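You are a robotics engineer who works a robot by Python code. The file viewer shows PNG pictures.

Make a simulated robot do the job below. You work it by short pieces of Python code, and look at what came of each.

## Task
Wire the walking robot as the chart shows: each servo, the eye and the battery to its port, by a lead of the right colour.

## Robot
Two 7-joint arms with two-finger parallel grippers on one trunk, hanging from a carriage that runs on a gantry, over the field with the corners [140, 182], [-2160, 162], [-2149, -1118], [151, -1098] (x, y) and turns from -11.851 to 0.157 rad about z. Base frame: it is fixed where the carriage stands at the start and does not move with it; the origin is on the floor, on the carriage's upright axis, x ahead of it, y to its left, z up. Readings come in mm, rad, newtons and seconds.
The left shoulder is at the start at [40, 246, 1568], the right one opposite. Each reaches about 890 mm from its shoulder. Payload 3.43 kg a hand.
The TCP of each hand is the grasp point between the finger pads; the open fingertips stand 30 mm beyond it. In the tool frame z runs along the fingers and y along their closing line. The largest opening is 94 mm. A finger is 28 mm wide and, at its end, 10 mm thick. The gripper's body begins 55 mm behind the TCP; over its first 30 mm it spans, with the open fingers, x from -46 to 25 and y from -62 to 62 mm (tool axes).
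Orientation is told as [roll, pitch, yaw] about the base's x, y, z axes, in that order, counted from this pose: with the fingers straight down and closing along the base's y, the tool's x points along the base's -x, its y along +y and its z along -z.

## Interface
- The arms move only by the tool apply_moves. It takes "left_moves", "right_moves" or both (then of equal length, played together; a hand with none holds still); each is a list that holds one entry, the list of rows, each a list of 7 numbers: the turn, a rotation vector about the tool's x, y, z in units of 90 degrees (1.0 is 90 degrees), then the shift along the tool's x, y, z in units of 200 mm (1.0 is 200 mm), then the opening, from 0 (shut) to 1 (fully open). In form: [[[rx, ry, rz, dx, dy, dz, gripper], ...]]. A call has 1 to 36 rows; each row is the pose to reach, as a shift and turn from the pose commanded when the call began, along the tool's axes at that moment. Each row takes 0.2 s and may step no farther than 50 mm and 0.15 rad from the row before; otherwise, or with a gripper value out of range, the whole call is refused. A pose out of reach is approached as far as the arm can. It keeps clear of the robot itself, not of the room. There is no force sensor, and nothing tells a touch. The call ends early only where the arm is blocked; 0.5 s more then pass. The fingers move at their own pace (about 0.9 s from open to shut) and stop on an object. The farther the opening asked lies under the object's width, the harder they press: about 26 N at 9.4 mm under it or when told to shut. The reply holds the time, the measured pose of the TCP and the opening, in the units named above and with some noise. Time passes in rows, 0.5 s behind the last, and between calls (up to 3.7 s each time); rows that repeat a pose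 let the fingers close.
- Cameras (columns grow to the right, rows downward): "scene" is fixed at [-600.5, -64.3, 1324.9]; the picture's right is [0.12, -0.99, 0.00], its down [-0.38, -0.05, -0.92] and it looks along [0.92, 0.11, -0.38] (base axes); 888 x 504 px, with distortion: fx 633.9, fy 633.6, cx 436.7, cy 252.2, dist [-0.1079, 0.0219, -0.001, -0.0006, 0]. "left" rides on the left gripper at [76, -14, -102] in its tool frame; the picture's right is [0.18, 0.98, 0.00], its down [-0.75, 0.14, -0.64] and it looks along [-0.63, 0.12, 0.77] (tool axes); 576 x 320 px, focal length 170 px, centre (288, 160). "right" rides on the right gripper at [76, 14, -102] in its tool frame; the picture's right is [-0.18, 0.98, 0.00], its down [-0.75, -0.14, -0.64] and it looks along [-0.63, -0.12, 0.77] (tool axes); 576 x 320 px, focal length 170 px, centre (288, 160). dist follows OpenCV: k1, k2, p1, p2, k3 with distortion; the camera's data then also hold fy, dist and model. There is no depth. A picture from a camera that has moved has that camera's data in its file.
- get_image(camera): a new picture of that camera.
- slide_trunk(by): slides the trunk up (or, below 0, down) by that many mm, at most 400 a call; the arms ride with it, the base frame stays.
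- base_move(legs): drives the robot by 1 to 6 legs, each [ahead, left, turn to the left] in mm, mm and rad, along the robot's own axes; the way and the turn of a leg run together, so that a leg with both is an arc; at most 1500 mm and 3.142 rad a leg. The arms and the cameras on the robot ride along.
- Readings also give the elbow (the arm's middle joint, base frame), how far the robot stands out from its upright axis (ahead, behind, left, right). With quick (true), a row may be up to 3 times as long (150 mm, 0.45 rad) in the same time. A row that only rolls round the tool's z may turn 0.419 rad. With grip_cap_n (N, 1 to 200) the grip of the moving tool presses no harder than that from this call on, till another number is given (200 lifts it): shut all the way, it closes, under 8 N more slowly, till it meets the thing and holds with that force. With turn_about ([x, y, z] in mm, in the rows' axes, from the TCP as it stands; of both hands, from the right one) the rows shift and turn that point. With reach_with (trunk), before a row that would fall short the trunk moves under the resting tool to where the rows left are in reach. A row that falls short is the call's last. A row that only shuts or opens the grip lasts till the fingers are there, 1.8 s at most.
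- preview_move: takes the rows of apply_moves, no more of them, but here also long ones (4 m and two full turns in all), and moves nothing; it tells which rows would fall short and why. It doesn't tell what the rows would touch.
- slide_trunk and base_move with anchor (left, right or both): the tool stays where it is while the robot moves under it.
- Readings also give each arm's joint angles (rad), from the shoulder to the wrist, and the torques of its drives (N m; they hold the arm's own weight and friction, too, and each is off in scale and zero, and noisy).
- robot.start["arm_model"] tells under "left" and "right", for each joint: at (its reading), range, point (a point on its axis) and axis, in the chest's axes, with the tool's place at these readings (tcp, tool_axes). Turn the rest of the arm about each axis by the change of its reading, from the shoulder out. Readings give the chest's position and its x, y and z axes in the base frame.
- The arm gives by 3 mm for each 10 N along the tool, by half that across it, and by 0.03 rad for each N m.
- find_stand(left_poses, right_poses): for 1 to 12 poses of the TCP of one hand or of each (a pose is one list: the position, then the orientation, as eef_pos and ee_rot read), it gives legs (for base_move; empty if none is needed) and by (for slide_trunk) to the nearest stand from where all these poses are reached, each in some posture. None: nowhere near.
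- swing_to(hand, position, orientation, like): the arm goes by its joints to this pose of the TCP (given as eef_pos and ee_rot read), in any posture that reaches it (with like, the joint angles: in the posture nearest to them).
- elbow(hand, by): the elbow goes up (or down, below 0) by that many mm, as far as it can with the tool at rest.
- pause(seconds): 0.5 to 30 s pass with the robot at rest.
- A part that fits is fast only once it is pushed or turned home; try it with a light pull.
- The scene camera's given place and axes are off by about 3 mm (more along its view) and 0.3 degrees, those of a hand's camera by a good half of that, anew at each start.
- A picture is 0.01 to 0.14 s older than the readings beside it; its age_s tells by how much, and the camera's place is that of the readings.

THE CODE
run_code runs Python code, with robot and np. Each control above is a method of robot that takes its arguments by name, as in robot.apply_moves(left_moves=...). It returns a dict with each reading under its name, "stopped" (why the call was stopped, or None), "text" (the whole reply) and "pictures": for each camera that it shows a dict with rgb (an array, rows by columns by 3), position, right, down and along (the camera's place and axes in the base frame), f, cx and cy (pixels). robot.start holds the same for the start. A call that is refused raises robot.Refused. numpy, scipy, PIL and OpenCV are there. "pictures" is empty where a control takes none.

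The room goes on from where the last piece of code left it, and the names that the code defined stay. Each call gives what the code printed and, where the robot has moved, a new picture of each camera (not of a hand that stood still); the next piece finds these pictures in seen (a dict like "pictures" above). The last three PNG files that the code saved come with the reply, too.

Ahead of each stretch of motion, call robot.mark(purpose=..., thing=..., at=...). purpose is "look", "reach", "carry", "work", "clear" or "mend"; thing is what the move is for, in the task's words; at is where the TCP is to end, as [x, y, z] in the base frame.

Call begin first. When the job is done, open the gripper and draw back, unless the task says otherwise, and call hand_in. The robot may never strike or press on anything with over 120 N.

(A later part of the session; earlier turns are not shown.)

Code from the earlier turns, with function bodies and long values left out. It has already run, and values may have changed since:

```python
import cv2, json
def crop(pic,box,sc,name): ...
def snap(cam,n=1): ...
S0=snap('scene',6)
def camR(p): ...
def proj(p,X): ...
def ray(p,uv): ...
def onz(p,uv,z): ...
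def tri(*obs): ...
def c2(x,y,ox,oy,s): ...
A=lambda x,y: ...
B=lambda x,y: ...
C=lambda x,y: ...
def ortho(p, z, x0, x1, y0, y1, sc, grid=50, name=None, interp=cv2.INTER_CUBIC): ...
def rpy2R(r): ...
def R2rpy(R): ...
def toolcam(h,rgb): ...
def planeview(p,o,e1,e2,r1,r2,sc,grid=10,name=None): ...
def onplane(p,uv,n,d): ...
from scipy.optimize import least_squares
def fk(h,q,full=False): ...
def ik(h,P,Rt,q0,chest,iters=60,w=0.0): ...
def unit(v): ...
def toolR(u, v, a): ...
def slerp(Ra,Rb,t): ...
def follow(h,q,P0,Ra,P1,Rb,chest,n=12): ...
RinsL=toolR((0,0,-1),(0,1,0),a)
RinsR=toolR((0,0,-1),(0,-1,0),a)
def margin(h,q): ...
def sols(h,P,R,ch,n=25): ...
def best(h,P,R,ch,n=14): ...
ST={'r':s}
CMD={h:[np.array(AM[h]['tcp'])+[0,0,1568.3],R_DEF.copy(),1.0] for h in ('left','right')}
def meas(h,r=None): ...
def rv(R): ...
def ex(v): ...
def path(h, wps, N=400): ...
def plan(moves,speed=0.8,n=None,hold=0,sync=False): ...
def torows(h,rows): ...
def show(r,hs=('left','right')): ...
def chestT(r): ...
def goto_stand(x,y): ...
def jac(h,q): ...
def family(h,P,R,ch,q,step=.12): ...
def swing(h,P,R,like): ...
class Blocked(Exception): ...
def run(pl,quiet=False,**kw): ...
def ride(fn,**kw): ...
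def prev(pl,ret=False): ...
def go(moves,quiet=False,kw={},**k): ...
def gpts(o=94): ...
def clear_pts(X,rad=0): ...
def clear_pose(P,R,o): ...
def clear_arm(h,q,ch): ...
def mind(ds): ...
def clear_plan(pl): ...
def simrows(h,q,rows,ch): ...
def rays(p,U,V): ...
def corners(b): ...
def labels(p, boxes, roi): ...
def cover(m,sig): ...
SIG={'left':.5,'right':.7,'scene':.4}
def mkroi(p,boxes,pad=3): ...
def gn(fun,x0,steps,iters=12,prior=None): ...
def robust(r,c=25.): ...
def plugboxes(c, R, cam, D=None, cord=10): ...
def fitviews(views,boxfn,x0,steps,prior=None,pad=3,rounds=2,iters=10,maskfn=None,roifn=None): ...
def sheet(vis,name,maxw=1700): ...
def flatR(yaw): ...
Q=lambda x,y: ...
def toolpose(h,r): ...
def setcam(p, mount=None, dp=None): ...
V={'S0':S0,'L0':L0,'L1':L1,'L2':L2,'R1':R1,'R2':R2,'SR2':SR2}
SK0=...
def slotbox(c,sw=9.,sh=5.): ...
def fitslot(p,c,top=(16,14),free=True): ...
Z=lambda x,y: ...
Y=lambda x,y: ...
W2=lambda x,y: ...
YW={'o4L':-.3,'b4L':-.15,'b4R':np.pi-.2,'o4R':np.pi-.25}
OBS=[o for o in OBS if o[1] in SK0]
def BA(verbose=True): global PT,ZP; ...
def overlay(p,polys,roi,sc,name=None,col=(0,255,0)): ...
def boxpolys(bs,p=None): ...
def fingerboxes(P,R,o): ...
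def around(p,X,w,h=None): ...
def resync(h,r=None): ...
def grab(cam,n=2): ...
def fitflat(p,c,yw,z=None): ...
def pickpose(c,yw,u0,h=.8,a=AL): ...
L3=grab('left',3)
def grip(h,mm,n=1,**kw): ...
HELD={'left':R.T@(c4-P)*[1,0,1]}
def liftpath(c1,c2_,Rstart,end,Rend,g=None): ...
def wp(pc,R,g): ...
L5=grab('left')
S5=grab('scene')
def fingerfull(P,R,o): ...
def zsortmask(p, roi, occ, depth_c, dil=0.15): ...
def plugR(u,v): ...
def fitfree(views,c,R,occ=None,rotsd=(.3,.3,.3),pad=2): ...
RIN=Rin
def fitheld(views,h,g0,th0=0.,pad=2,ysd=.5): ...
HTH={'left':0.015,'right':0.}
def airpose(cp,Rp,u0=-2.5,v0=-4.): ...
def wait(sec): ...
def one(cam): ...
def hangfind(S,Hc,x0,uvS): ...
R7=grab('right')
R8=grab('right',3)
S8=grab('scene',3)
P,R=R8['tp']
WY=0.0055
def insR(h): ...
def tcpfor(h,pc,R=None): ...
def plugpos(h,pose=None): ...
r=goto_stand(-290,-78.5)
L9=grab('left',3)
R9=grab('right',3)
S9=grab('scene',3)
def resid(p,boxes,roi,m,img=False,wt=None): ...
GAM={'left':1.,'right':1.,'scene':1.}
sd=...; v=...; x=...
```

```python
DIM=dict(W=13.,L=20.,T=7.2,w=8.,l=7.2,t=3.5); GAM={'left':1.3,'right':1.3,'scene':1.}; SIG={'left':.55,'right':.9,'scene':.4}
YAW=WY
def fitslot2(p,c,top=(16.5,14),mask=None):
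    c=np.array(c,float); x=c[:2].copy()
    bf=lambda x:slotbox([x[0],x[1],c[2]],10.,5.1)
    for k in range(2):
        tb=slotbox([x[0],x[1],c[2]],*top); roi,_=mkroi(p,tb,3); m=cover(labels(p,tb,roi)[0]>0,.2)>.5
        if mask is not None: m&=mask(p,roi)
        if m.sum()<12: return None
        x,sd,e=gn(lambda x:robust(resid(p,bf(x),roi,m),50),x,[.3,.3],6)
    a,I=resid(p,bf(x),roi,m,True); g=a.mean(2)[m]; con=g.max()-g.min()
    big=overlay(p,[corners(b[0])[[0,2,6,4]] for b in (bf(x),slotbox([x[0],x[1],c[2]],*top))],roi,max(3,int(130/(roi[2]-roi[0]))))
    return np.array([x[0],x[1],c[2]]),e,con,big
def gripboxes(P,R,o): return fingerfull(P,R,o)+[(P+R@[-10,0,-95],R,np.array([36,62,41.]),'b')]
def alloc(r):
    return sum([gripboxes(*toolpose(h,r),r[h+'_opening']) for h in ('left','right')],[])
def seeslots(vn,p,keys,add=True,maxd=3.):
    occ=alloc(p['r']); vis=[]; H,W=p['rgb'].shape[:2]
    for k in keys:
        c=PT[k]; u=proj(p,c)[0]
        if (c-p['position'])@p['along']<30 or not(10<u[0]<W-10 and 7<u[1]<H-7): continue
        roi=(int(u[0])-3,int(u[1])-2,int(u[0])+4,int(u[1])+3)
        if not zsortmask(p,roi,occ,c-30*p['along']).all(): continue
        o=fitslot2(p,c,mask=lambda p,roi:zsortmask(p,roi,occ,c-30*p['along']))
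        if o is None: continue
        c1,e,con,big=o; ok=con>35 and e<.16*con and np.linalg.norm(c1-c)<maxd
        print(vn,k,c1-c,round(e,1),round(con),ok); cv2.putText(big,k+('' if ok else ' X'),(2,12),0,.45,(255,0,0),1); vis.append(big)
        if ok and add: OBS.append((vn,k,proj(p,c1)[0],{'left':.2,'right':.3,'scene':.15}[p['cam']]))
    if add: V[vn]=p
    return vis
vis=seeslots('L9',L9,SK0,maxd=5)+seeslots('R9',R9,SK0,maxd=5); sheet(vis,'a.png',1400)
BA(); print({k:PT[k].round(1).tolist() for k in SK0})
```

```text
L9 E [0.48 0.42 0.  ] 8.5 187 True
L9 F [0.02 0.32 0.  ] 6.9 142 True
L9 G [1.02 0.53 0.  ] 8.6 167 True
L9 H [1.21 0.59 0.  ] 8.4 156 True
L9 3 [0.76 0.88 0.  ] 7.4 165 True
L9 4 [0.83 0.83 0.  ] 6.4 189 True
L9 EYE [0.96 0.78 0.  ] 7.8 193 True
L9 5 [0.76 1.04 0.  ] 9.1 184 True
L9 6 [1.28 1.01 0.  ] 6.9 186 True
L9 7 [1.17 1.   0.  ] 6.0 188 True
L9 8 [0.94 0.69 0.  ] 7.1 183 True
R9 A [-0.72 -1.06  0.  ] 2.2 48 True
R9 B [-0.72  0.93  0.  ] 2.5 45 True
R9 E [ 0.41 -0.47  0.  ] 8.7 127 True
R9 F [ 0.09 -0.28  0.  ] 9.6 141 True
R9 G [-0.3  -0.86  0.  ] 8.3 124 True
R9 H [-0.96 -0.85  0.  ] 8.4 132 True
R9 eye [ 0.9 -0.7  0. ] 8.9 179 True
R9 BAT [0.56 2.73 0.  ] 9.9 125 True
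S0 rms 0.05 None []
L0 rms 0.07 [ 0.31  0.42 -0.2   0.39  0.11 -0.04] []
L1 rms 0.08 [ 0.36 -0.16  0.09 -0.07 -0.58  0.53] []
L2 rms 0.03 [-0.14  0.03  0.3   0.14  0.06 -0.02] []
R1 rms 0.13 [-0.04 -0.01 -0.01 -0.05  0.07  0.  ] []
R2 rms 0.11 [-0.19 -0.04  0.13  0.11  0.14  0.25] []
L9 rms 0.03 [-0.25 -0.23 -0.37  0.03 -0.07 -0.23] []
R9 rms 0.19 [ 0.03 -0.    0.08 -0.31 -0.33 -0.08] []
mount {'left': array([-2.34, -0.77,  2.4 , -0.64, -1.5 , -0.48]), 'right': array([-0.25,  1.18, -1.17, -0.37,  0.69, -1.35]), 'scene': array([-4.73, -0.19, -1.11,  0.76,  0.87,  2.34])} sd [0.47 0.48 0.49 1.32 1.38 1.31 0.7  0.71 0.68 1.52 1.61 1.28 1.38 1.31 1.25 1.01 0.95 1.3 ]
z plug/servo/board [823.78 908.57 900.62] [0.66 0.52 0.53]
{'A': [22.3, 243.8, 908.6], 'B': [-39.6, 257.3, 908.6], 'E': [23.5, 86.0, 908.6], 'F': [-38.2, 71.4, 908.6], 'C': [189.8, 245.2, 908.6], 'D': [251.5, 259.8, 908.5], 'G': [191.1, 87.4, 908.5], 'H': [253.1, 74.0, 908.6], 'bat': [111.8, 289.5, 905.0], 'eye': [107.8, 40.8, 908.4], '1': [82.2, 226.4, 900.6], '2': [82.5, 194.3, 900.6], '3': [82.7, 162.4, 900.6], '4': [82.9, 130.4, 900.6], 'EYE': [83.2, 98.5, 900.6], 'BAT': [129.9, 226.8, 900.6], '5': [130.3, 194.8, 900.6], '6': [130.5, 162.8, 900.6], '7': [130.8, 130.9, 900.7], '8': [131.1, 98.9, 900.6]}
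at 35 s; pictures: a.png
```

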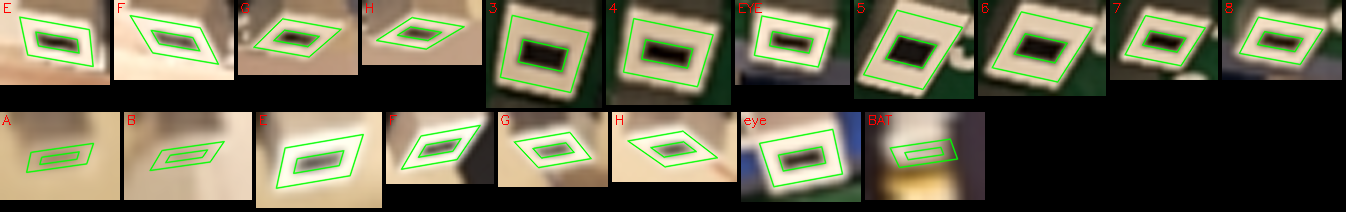

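```python
OBS=[o for o in OBS if not(o[0]=='R9' and o[1] in('A','B','BAT'))]; BA(False)
WY=0.008; YAW=WY; ZT=ZP[0]-3.6
PT['bat']=onz(S0,[o for o in OBS if o[1]=='bat'][0][2],908.6); print(PT['bat'],PT['eye'],ZT)
FREE=set(SK0); LYING={k:YW.get(k,0 if k[-1]=='L' else np.pi) for k in PT if k not in SK0 and k[0]!='w'}
def pnp(p,plugs=False,verbose=True,maxdist=330,skip=()):
    # refine a hand picture's pose on the empty slots (and the lying plugs)
    h=p['cam']; p.pop('tp',None); setcam(p); occ=alloc(p['r']); ob=[]; vis=[]; H,W=p['rgb'].shape[:2]
    def seen_(c,w=3):
        u=proj(p,c)[0]
        if (c-p['position'])@p['along']<30 or not(12<u[0]<W-12 and 8<u[1]<H-8) or np.linalg.norm(c-p['position'])>maxdist: return False
        return zsortmask(p,(int(u[0])-w,int(u[1])-2,int(u[0])+w+1,int(u[1])+3),occ,c-30*p['along']).all()
    for k in FREE:
        c=PT[k]
        if k in skip or not seen_(c) or unit(p['position']-c)[2]<.3: continue
        o=fitslot2(p,c,mask=lambda p,roi:zsortmask(p,roi,occ,c-30*p['along']))
        if o is None: continue
        c1,e,con,big=o; ok=con>60 and e<.1*con and np.linalg.norm(c1-c)<4
        cv2.putText(big,k+('' if ok else ' X'),(2,12),0,.45,(255,0,0),1); vis.append(big)
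        if ok: ob.append((k,proj(p,c1)[0],.15 if h=='left' else .22))
    if plugs:
        for k,yw in LYING.items():
            if not seen_(PT[k],6): continue
            c,y,v=fitflat(p,PT[k],yw)
            if np.linalg.norm(c-PT[k])<4: ob.append((k,proj(p,c)[0],.35))
    if not ob: print('no landmarks'); return vis
    X=np.array([PT[o[0]] for o in ob]); U=np.array([o[1] for o in ob]); sg=np.array([o[2] for o in ob])[:,None]
    f=lambda d:np.r_[robust((proj(setcam(dict(p),None,d),X)-U)/sg,2.),d/[.6,.6,.6,1.3,1.3,1.3]]
    d=least_squares(f,np.zeros(6)).x; P,R=p['tp']; p['tp']=(P+d[:3],ex(d[3:]/1000)@R); setcam(p); p['ob']=ob
    if verbose: print(h,'pnp',d,[(o[0],e.round(1).tolist()) for o,e in zip(ob,proj(p,X)-U) if np.abs(e).max()>.3],[o[0] for o in ob])
    return vis
def fitheld(Hp,Sp,g0=None,th0=None,ysd=.5,pad=2,extra=()):
    h=Hp['cam']; P,R=Hp['tp']; occ=fingerfull(P,R,Hp['r'][h+'_opening']); g0=HELD[h] if g0 is None else g0; th0=HTH[h] if th0 is None else th0
    def bf(x,p): return plugboxes(P+R@x[:3],R@ex([0,x[3],0])@RIN,p['position'],cord=0)
    x,sd,e,v=fitviews([Hp,Sp,*extra],bf,[*g0,th0],[.3,.3,.3,.03],prior=lambda x:np.array([x[1]/ysd*10,(x[3]-th0)/.05*10]),pad=pad,rounds=3,iters=8,maskfn=lambda p,roi:zsortmask(p,roi,occ,P+R@g0))
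    tip=x[:3]+(ex([0,x[3],0])@RIN)[:,1]*(DIM['L']/2+DIM['l']); print(h,'held',x[:3],'th',round(x[3],3),'tip',tip,'sd',sd,round(e,1))
    return x,v
for p in (S5,S8,S9): setcam(p)
pnp(L9); pnp(R9); pnp(R8,True); pnp(L5,True)
x1,v1=fitheld(L9,S9); x2,v2=fitheld(L5,S5); x3,v3=fitheld(R8,S8); x4,v4=fitheld(R9,S9); sheet(v1+v2+v3+v4,'a.png')
```

```text
mount {'left': array([-2.33, -0.78,  2.38, -0.63, -1.48, -0.4 ]), 'right': array([-0.11,  1.18, -1.14, -0.48, -0.09, -1.46]), 'scene': array([-4.55, -0.13, -1.26,  0.96,  0.85,  2.26])} sd [0.47 0.48 0.49 1.32 1.38 1.32 0.72 0.71 0.68 1.56 1.81 1.3  1.39 1.32 1.27 1.1  1.   1.32]
z plug/servo/board [823.85 908.61 900.66] [0.66 0.52 0.53]
[105.8  286.49 908.6 ] [107.8   40.89 908.47] 820.2531948644626
left pnp [-0.26 -0.26 -0.37  0.1  -0.05 -0.35] [] ['4', 'H', '5', '6', '3', 'G', 'EYE', 'F', '8', '7', 'E']
right pnp [ 0.01 -0.08  0.19  0.09 -0.49  0.07] [] ['H', 'G', 'F', 'eye', 'E']
right pnp [-0.03  0.3   0.86  0.32 -0.69  0.37] [('o3R', [0.2, -0.4])] ['b1R', 'b3R', 'o2R', 'o3R', 'redR']
left pnp [ 0.32 -0.29  0.05 -0.26 -0.24  0.26] [] ['H']
left held [-8.31  0.09 31.34] th 0.002 tip [ 0.32  0.09 46.22] sd [0.15 0.15 0.16 0.01] 12.8
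left held [-8.78  0.13 31.84] th 0.022 tip [ 0.15  0.13 46.55] sd [0.17 0.1  0.18 0.02] 10.8
right held [-8.44 -0.14 30.15] th 0.007 tip [ 0.28 -0.14 44.98] sd [0.17 0.13 0.22 0.01] 12.1
right held [-8.61 -0.18 31.2 ] th 0.031 tip [ 0.45 -0.18 45.82] sd [0.2  0.18 0.32 0.02] 14.8
at 35 s; pictures: a.png
```

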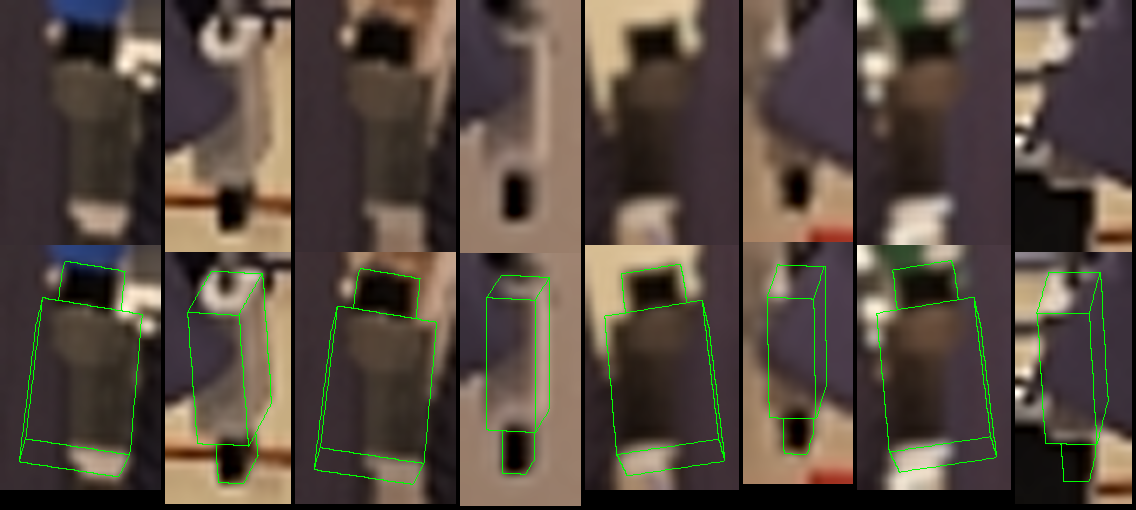

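```python
HELD['left']=(x1[:3]+x2[:3])/2; HTH['left']=.012; HELD['right']=x3[:3].copy(); HTH['right']=.007
TL=DIM['L']/2+DIM['l']
def tipoff(h): return HELD[h]+(ex([0,HTH[h],0])@RIN)[:,1]*TL
def tcptip(h,tip,R=None):
    R=insR(h) if R is None else R; return np.array(tip,float)-R@tipoff(h),R
def tippos(h,pose): return pose[0]+pose[1]@tipoff(h)
def syncpic(p): CMD[p['cam']][0]=p['tp'][0].copy(); CMD[p['cam']][1]=p['tp'][1].copy()
syncpic(L9); syncpic(R9)
up=lambda d:np.array([0,0,float(d)])
robot.mark(purpose='carry',thing='white lead to the eye and port EYE',at=tcptip('left',PT['EYE']+up(6))[0].tolist())
r=go({'left':[tcptip('left',PT['EYE']+up(25)),tcptip('left',PT['EYE']+up(6))],'right':[tcptip('right',PT['eye']+up(22)),tcptip('right',PT['eye']+up(6))]},speed=.4)
def hovercheck(tg,name='a.png',refit=True):
    global SP,HP
    SP=grab('scene',3); ims=[]; out={}
    for h,k in tg.items():
        p=grab(h,3); HP[h]=p; pnp(p); tip=tippos(h,p['tp']); P,R=p['tp']; out[h]=tip-PT[k]
        print(h,k,'tip-slot',out[h],'rot err',(rv(R@insR(h).T)*1000).round(),'open',ST['r'][h+'_opening'])
        pb=plugboxes(P+R@HELD[h],R@ex([0,HTH[h],0])@RIN,p['position'],cord=0); nb=[b for b in pb if b[3]=='nose']
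        sl=[corners(slotbox(PT[k],10,5.1)[0])[[0,2,6,4]]]
        for q,w,sc in ((p,19,11),(SP,14,15)):
            roi=around(q,PT[k]+up(7),w); ims.append(np.vstack([overlay(q,[],roi,sc),overlay(q,boxpolys(nb,q)+sl,roi,sc)]))
    sheet(ims,name,1800); return out
HP={}
hovercheck({'left':'EYE','right':'eye'});
```

```text
left [ 82.6 120.4 946.8] err [-0.29 -1.58  0.13] rot err [-2. -1.  2.] open 12.9 q [0.356, 0.812, -0.878, 1.564, -0.995, -0.183, 0.25] el [-147.3, 398.1, 1272.7]
right [106.9  17.1 952.8] err [-0.94 -1.25 -0.61] rot err [-3. -0.  0.] open 13.0 q [0.506, 0.127, -0.984, 1.23, -0.962, -0.588, 0.332] el [-78.5, -341.4, 1213.8]
t 36.5 chest [-293.3, -78.4, 1502.8] stopped None
left pnp [-0.19  0.26 -0.34  0.94 -0.81 -0.41] [] ['4', 'H', '5', '6', '3', 'G', 'EYE', 'F', '8', '7', 'E']
left EYE tip-slot [ 0.2  -0.29  5.43] rot err [-0. -1.  2.] open 12.9
right pnp [-0.33  0.05  0.94  0.14 -1.01  1.33] [] ['H', 'G', 'F', 'eye', 'E']
right eye tip-slot [-0.88 -0.84  6.24] rot err [-1. -1.  1.] open 13.0
at 37 s; pictures: scene, right, left, a.png
```

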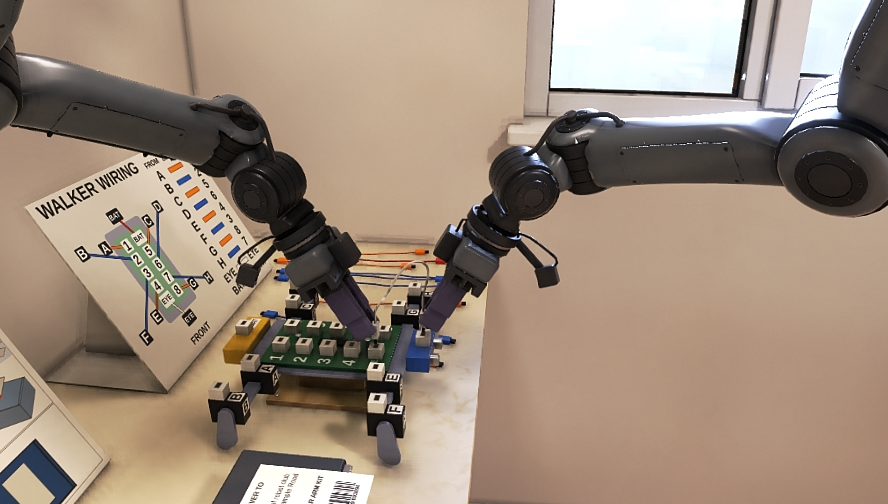

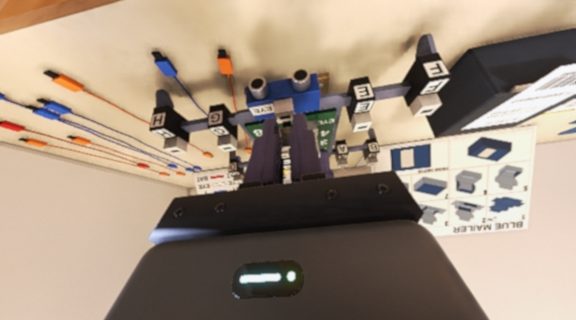

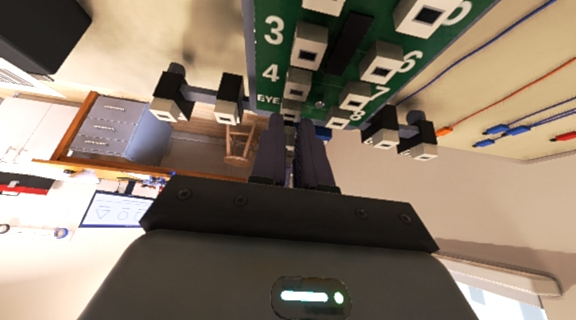

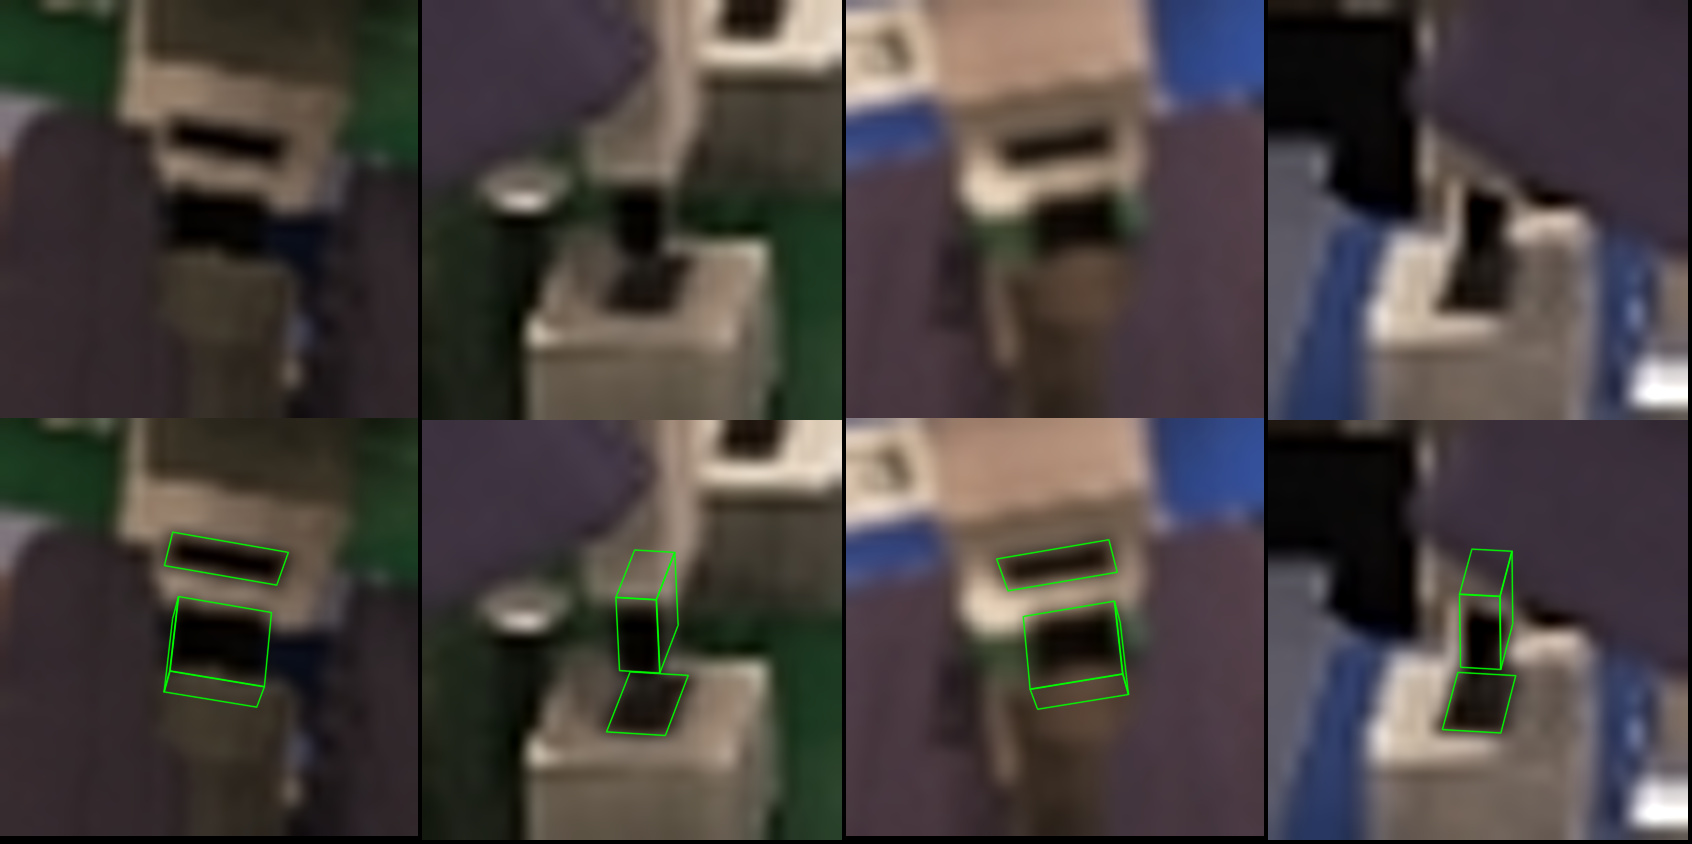

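```python
def line(h,tips,k):
    return [(*tcptip(h,PT[k]+np.array(t,float)),CMD[h][2]) for t in tips]
tg={'left':'EYE','right':'eye'}
for h in tg: syncpic(HP[h])
tq0={h:np.array(ST['r'][h+'_joint torques']) for h in tg}
robot.mark(purpose='work',thing='white lead: press plugs into the eye and port EYE',at=tcptip('left',PT['EYE']+up(-8.5))[0].tolist())
r=run({h:line(h,[(0,0,3.5),(0,0,1.5),(0,0,-1),(0,0,-3.5),(0,0,-6),(0,0,-8.5)],k) for h,k in tg.items()})
def force(h,r,t0):
    q=np.array(r[h+'_joint angles']); p,R,pts,ax=fk(h,q,True); tip=p+R@tipoff(h); J=np.cross(ax,(tip-pts)/1000); dt=np.array(r[h+'_joint torques'])-t0
    w=1/np.array([.5,.5,.4,.4,.15,.15,.1]); return np.linalg.lstsq(J*w[:,None],-dt*w,rcond=None)[0]
for h in tg: print(h,'force on hand',force(h,r,tq0[h]))
hovercheck(tg);
```

```text
left [ 82.3 122.9 936.5] err [-0.59  0.92  4.33] rot err [-8.  1. -1.] open 12.9 q [0.356, 0.798, -0.887, 1.524, -0.981, -0.169, 0.22] el [-145.9, 393.5, 1273.7]
right [107.7  18.  940.3] err [-0.14 -0.35  1.39] rot err [ 1. -1. -2.] open 12.9 q [0.506, 0.115, -0.997, 1.18, -0.923, -0.564, 0.293] el [-76.8, -338.9, 1213.4]
t 38.1 chest [-293.3, -78.6, 1502.9] stopped None
left force on hand [-1.45  0.61  7.59]
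right force on hand [-2.36 -5.4   8.65]
left pnp [ 0.05 -1.08 -0.12  0.45 -0.71 -0.2 ] [] ['4', '5', '6', '3', 'G', 'F', '8', '7', 'E']
left EYE tip-slot [ 0.52 -0.1  -4.38] rot err [-6.  0.  0.] open 12.9
right pnp [ 0.08  0.02  0.71  0.19 -0.14  0.11] [] ['H', 'G', 'F']
right eye tip-slot [ 0.82  0.21 -6.6 ] rot err [ 2. -0. -3.] open 12.9
at 38 s; pictures: scene, right, left, a.png
```

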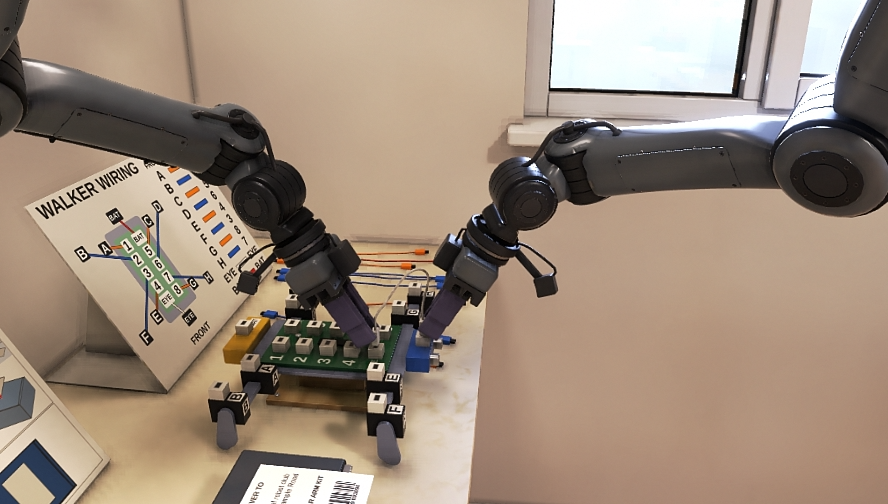

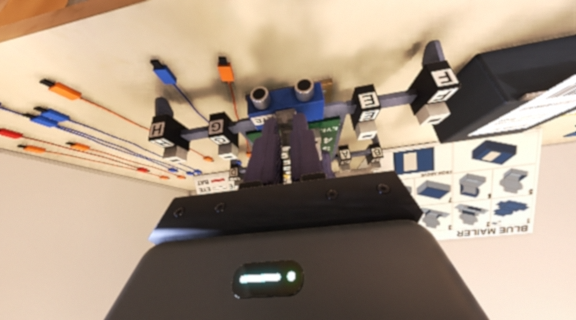

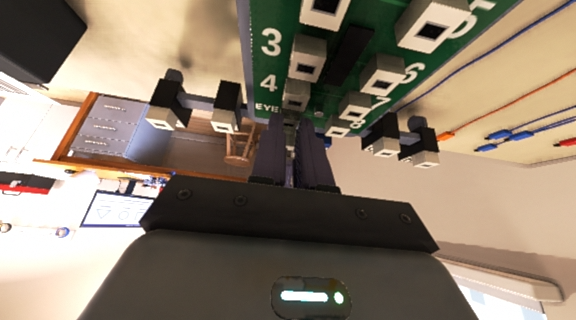

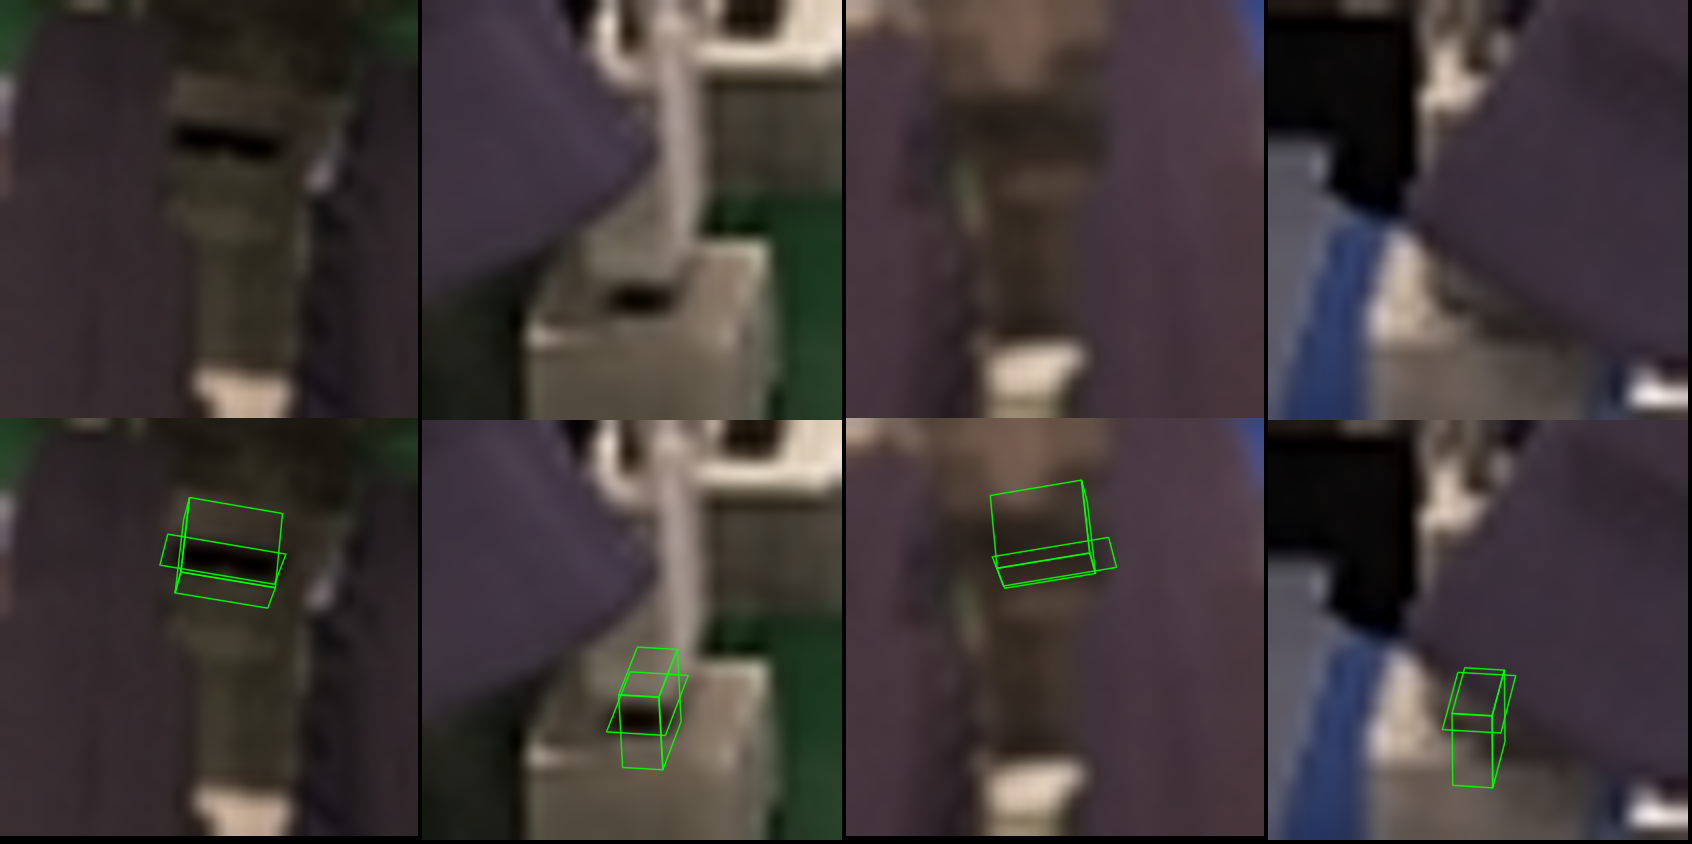

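```python
r=run({'left':line('left',[(0,0,-9.8),(0,0,-11)],'EYE'),'right':line('right',[(0,0,-9.2),(0,0,-10)],'eye')})
for h in tg: print(h,'force on hand',force(h,r,tq0[h]))
hovercheck(tg);
```

```text
left [ 82.9 122.2 934.5] err [0.01 0.22 4.83] rot err [-5. -3.  1.] open 12.9 q [0.353, 0.794, -0.888, 1.518, -0.974, -0.169, 0.213] el [-149.8, 392.5, 1270.1]
right [106.9  17.6 938. ] err [-0.94 -0.75  0.59] rot err [ 4. -1. -5.] open 12.9 q [0.504, 0.117, -0.997, 1.18, -0.918, -0.562, 0.29] el [-76.1, -341.0, 1214.0]
t 38.8 chest [-293.0, -78.6, 1502.8] stopped None
left force on hand [-0.57  1.    6.73]
right force on hand [-1.42 -5.02  8.95]
left pnp [-0.35 -0.36 -0.7   0.3   0.37 -0.79] [('2', [0.3, 0.1])] ['4', '5', '6', '3', 'G', 'F', '8', '7', 'E', '2']
left EYE tip-slot [ 0.58 -0.15 -7.23] rot err [-6. -2.  1.] open 12.9
right pnp [-0.01  0.44  0.87  0.32  0.41 -0.22] [] ['F', 'E']
right eye tip-slot [ 0.66  0.15 -8.07] rot err [ 4. -0. -6.] open 12.9
at 39 s; pictures: scene, a.png
```

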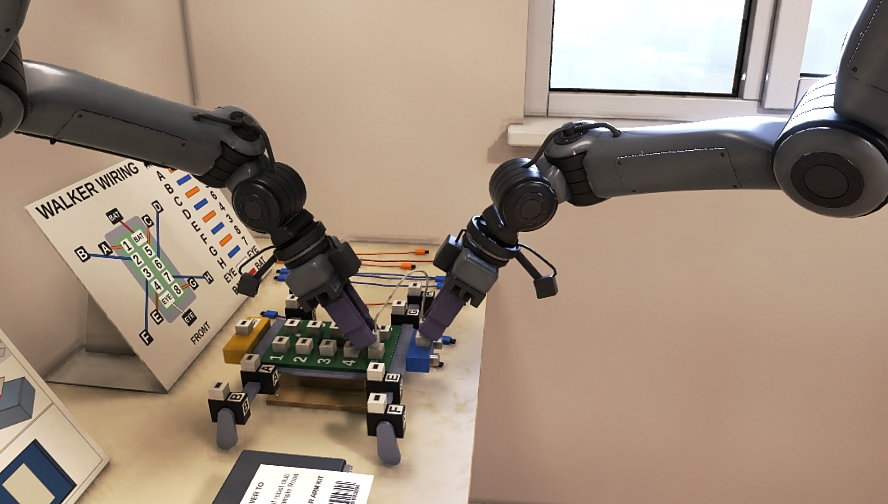

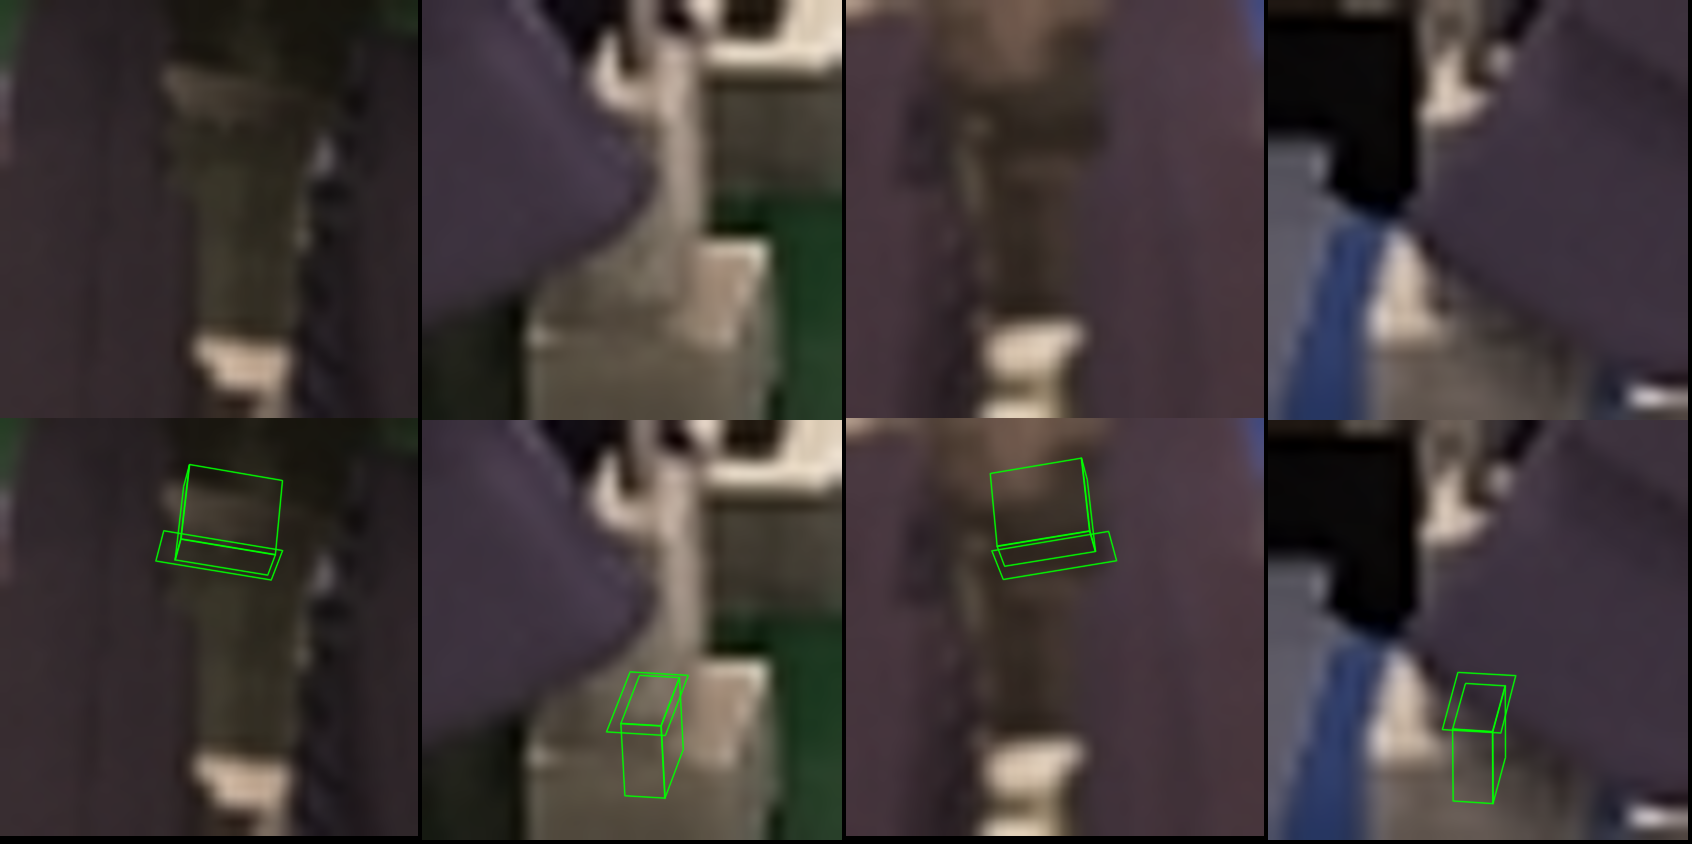

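```python
r=run({'left':line('left',[(0,0,-12.5),(0,0,-14)],'EYE'),'right':line('right',[(0,0,-11),(0,0,-12)],'eye')})
for h in tg: print(h,'force on hand',force(h,r,tq0[h]))
hovercheck(tg);
```

```text
left [ 83.7 121.5 931.5] err [ 0.81 -0.48  4.83] rot err [-9. -2.  1.] open 12.9 q [0.353, 0.792, -0.89, 1.511, -0.97, -0.166, 0.208] el [-147.6, 393.8, 1271.2]
right [107.   17.6 937.9] err [-0.84 -0.75  2.49] rot err [ 6.  1. -2.] open 12.9 q [0.504, 0.115, -0.997, 1.176, -0.92, -0.559, 0.288] el [-76.1, -341.0, 1214.0]
t 39.4 chest [-293.2, -78.5, 1503.0] stopped None
left force on hand [-2.2   1.35 13.33]
right force on hand [-3.43 -5.14 11.7 ]
left pnp [-0.83 -0.2   0.48  0.73 -0.28 -1.37] [] ['4', '5', '6', '3', 'G', 'F', '8', '7', 'E', '2']
left EYE tip-slot [ 0.54 -0.19 -8.3 ] rot err [-8. -2.  0.] open 12.9
right pnp [ 0.31  0.5   0.55  0.21  0.34 -0.42] [] ['F']
right eye tip-slot [ 0.33  0.63 -8.6 ] rot err [ 6.  2. -3.] open 12.9
at 39 s; pictures: scene, a.png
```

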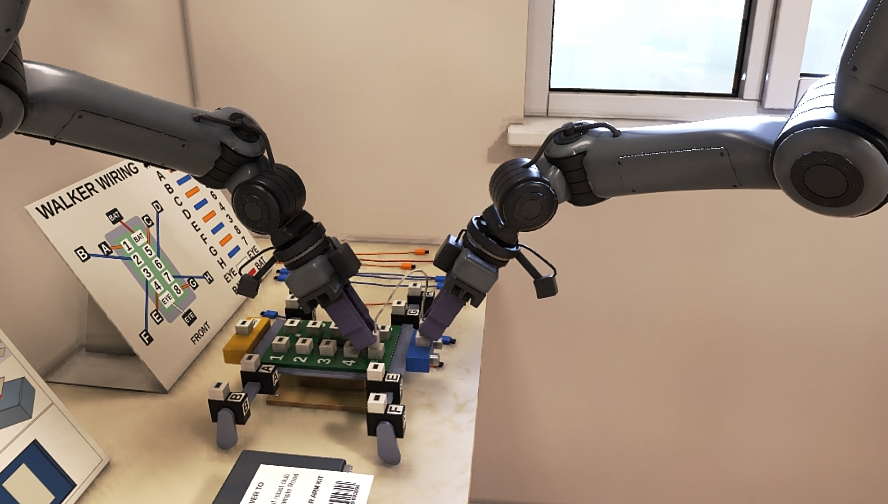

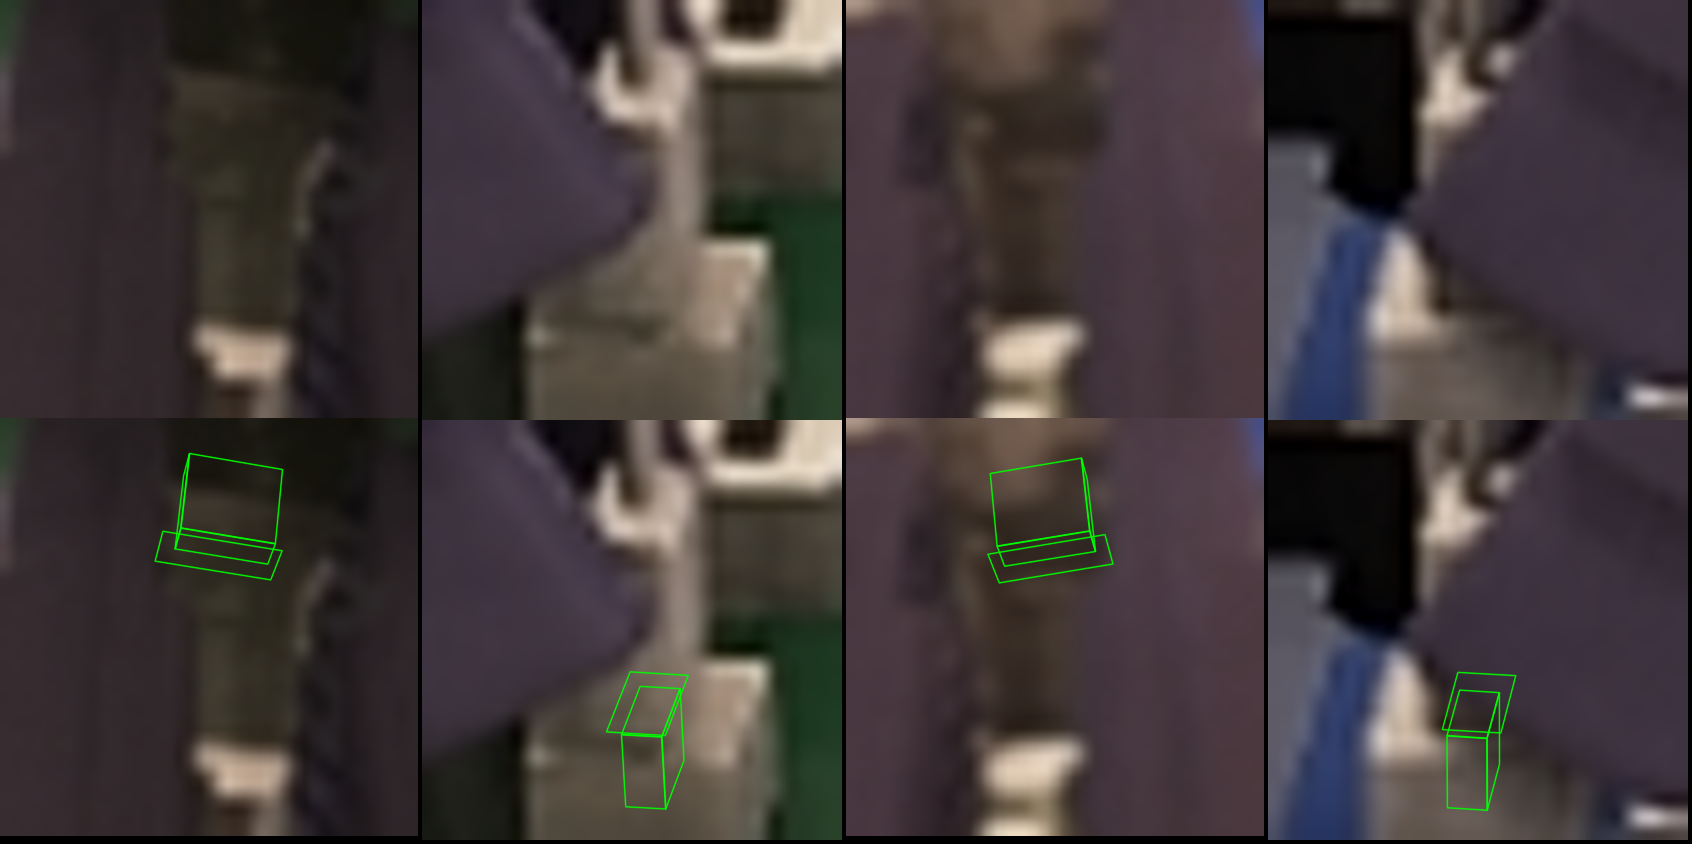

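```python
robot.mark(purpose='work',thing='white lead: light pull on both plugs',at=tcptip('left',PT['EYE']+up(-6.3))[0].tolist())
r=run({'left':line('left',[(0,0,-10),(0,0,-6.6)],'EYE'),'right':line('right',[(0,0,-9),(0,0,-6.3)],'eye')})
for h in tg: print(h,'force on hand',force(h,r,tq0[h]))
hovercheck(tg);
```

```text
left [ 81.8 121.5 932.6] err [-1.09 -0.48 -1.47] rot err [ 7. -5.  7.] open 12.9 q [0.351, 0.796, -0.888, 1.529, -0.97, -0.185, 0.222] el [-146.9, 391.7, 1270.1]
right [106.9  17.9 938.2] err [-0.94 -0.45 -2.91] rot err [-6. -1. -7.] open 12.9 q [0.506, 0.113, -0.998, 1.182, -0.922, -0.574, 0.297] el [-76.8, -336.2, 1214.9]
t 40.2 chest [-293.1, -78.7, 1502.3] stopped None
left force on hand [ 3.44 -1.89 -7.65]
right force on hand [ 0.32 -1.44 -4.01]
left pnp [-0.53 -0.25  0.14 -0.05  0.86 -1.48] [('2', [0.4, 0.1])] ['4', '5', '6', '3', 'G', 'F', '8', '7', 'E', '2']
left EYE tip-slot [ 0.09 -0.1  -7.51] rot err [ 5. -5.  6.] open 12.9
right pnp [ 0.12  0.08  0.85  0.19 -0.63  0.41] [('6', [-1.7, -0.5])] ['H', '6', 'G', 'F']
right eye tip-slot [ 0.72  0.12 -7.85] rot err [-5. -2. -7.] open 12.9
at 40 s; pictures: scene, a.png
```

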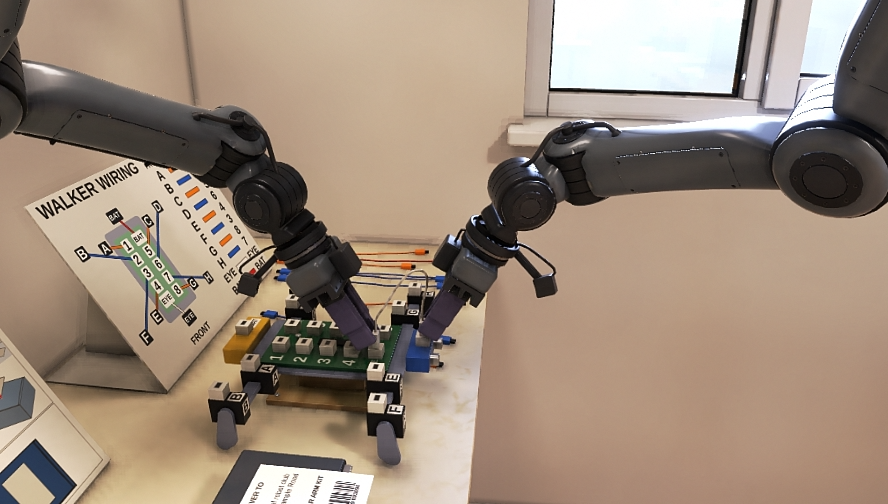

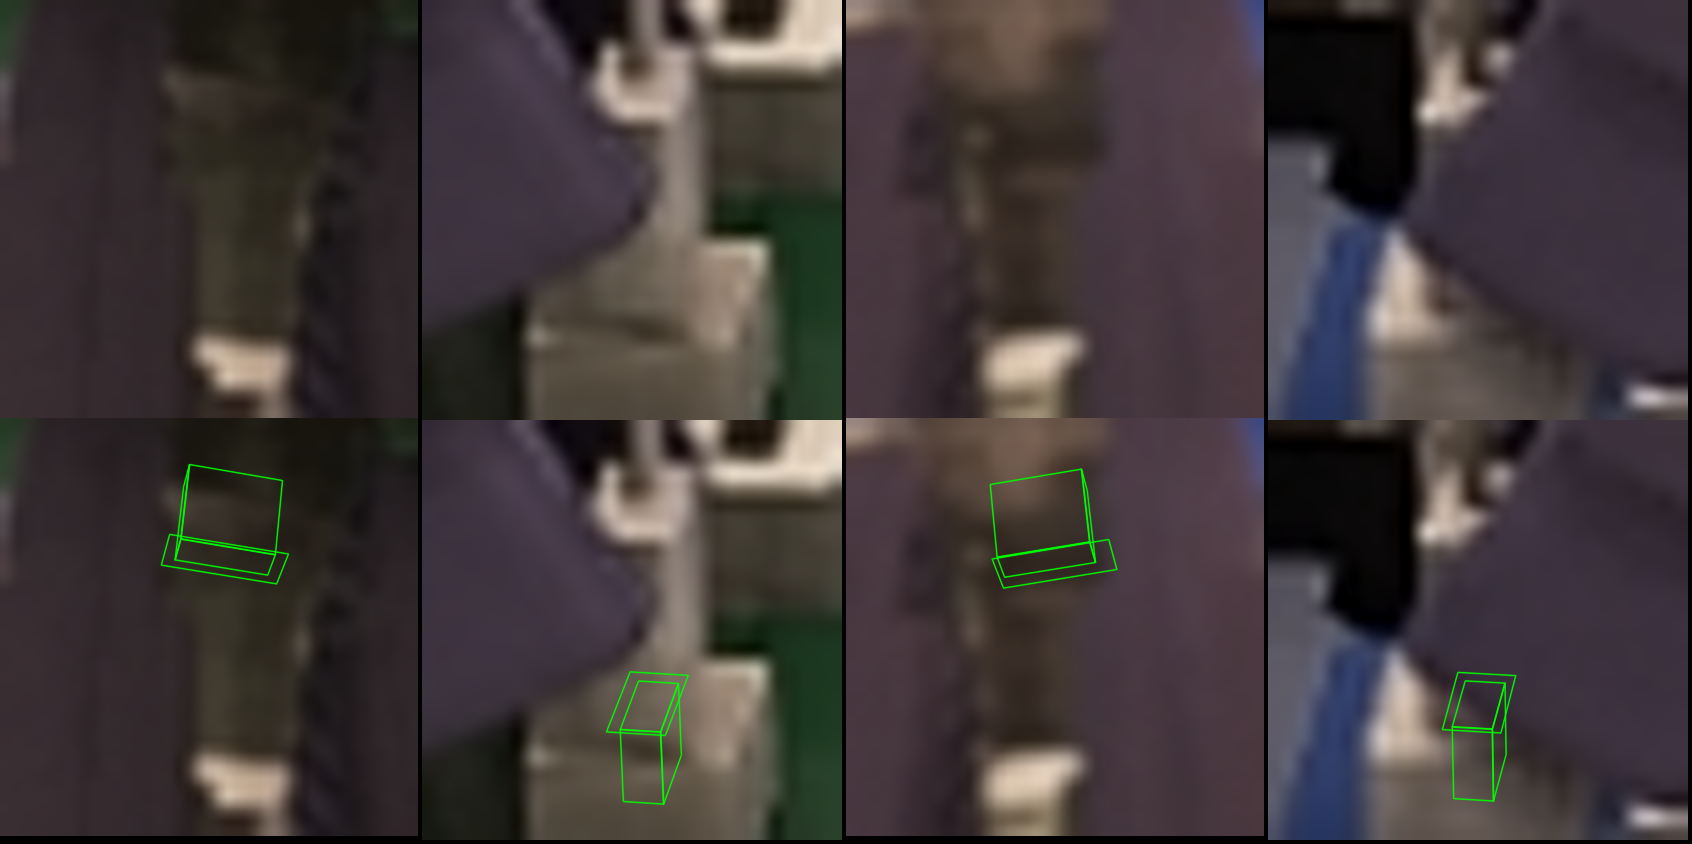

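```python
def release(tg,ends,o=25,settle=-9.5,speed=.7):
    pl={}
    for h,k in tg.items():
        P,R=tcptip(h,PT[k]+up(settle)); pl[h]=[(P,R,0.),(P,R,o/94)]
    run(pl,quiet=True)
    mv={}
    for h in tg:
        P,R=CMD[h][:2]; mv[h]=[(P-R[:,2]*14+up(4),R,o),(P-R[:,2]*40+up(12),R,o+4)]+ends[h]
    return go(mv,speed=speed,sync=len({len(v) for v in mv.values()})==1)
robot.mark(purpose='clear',thing='white lead',at=[60,190,1070])
r=release(tg,{'left':[((60,190,1070),RinsL,32)],'right':[((85,-60,1010),RinsR,34)]})
FREE-={'EYE','eye'}
```

```text
left [  60.6  188.2 1071. ] err [ 0.6 -1.8  1. ] rot err [ 3.  1. -1.] open 32.0 q [0.337, 1.14, -0.714, 1.939, -1.138, -0.044, 0.476] el [-179.0, 466.1, 1361.9]
right [  83.3  -60.2 1008.3] err [-1.7 -0.2 -1.7] rot err [ 1. -2.  2.] open 34.0 q [0.44, 0.346, -0.871, 1.609, -1.185, -0.618, 0.545] el [-99.5, -418.9, 1214.4]
t 43.8 chest [-293.3, -78.4, 1502.8] stopped None
at 44 s; pictures: scene, right, left
```

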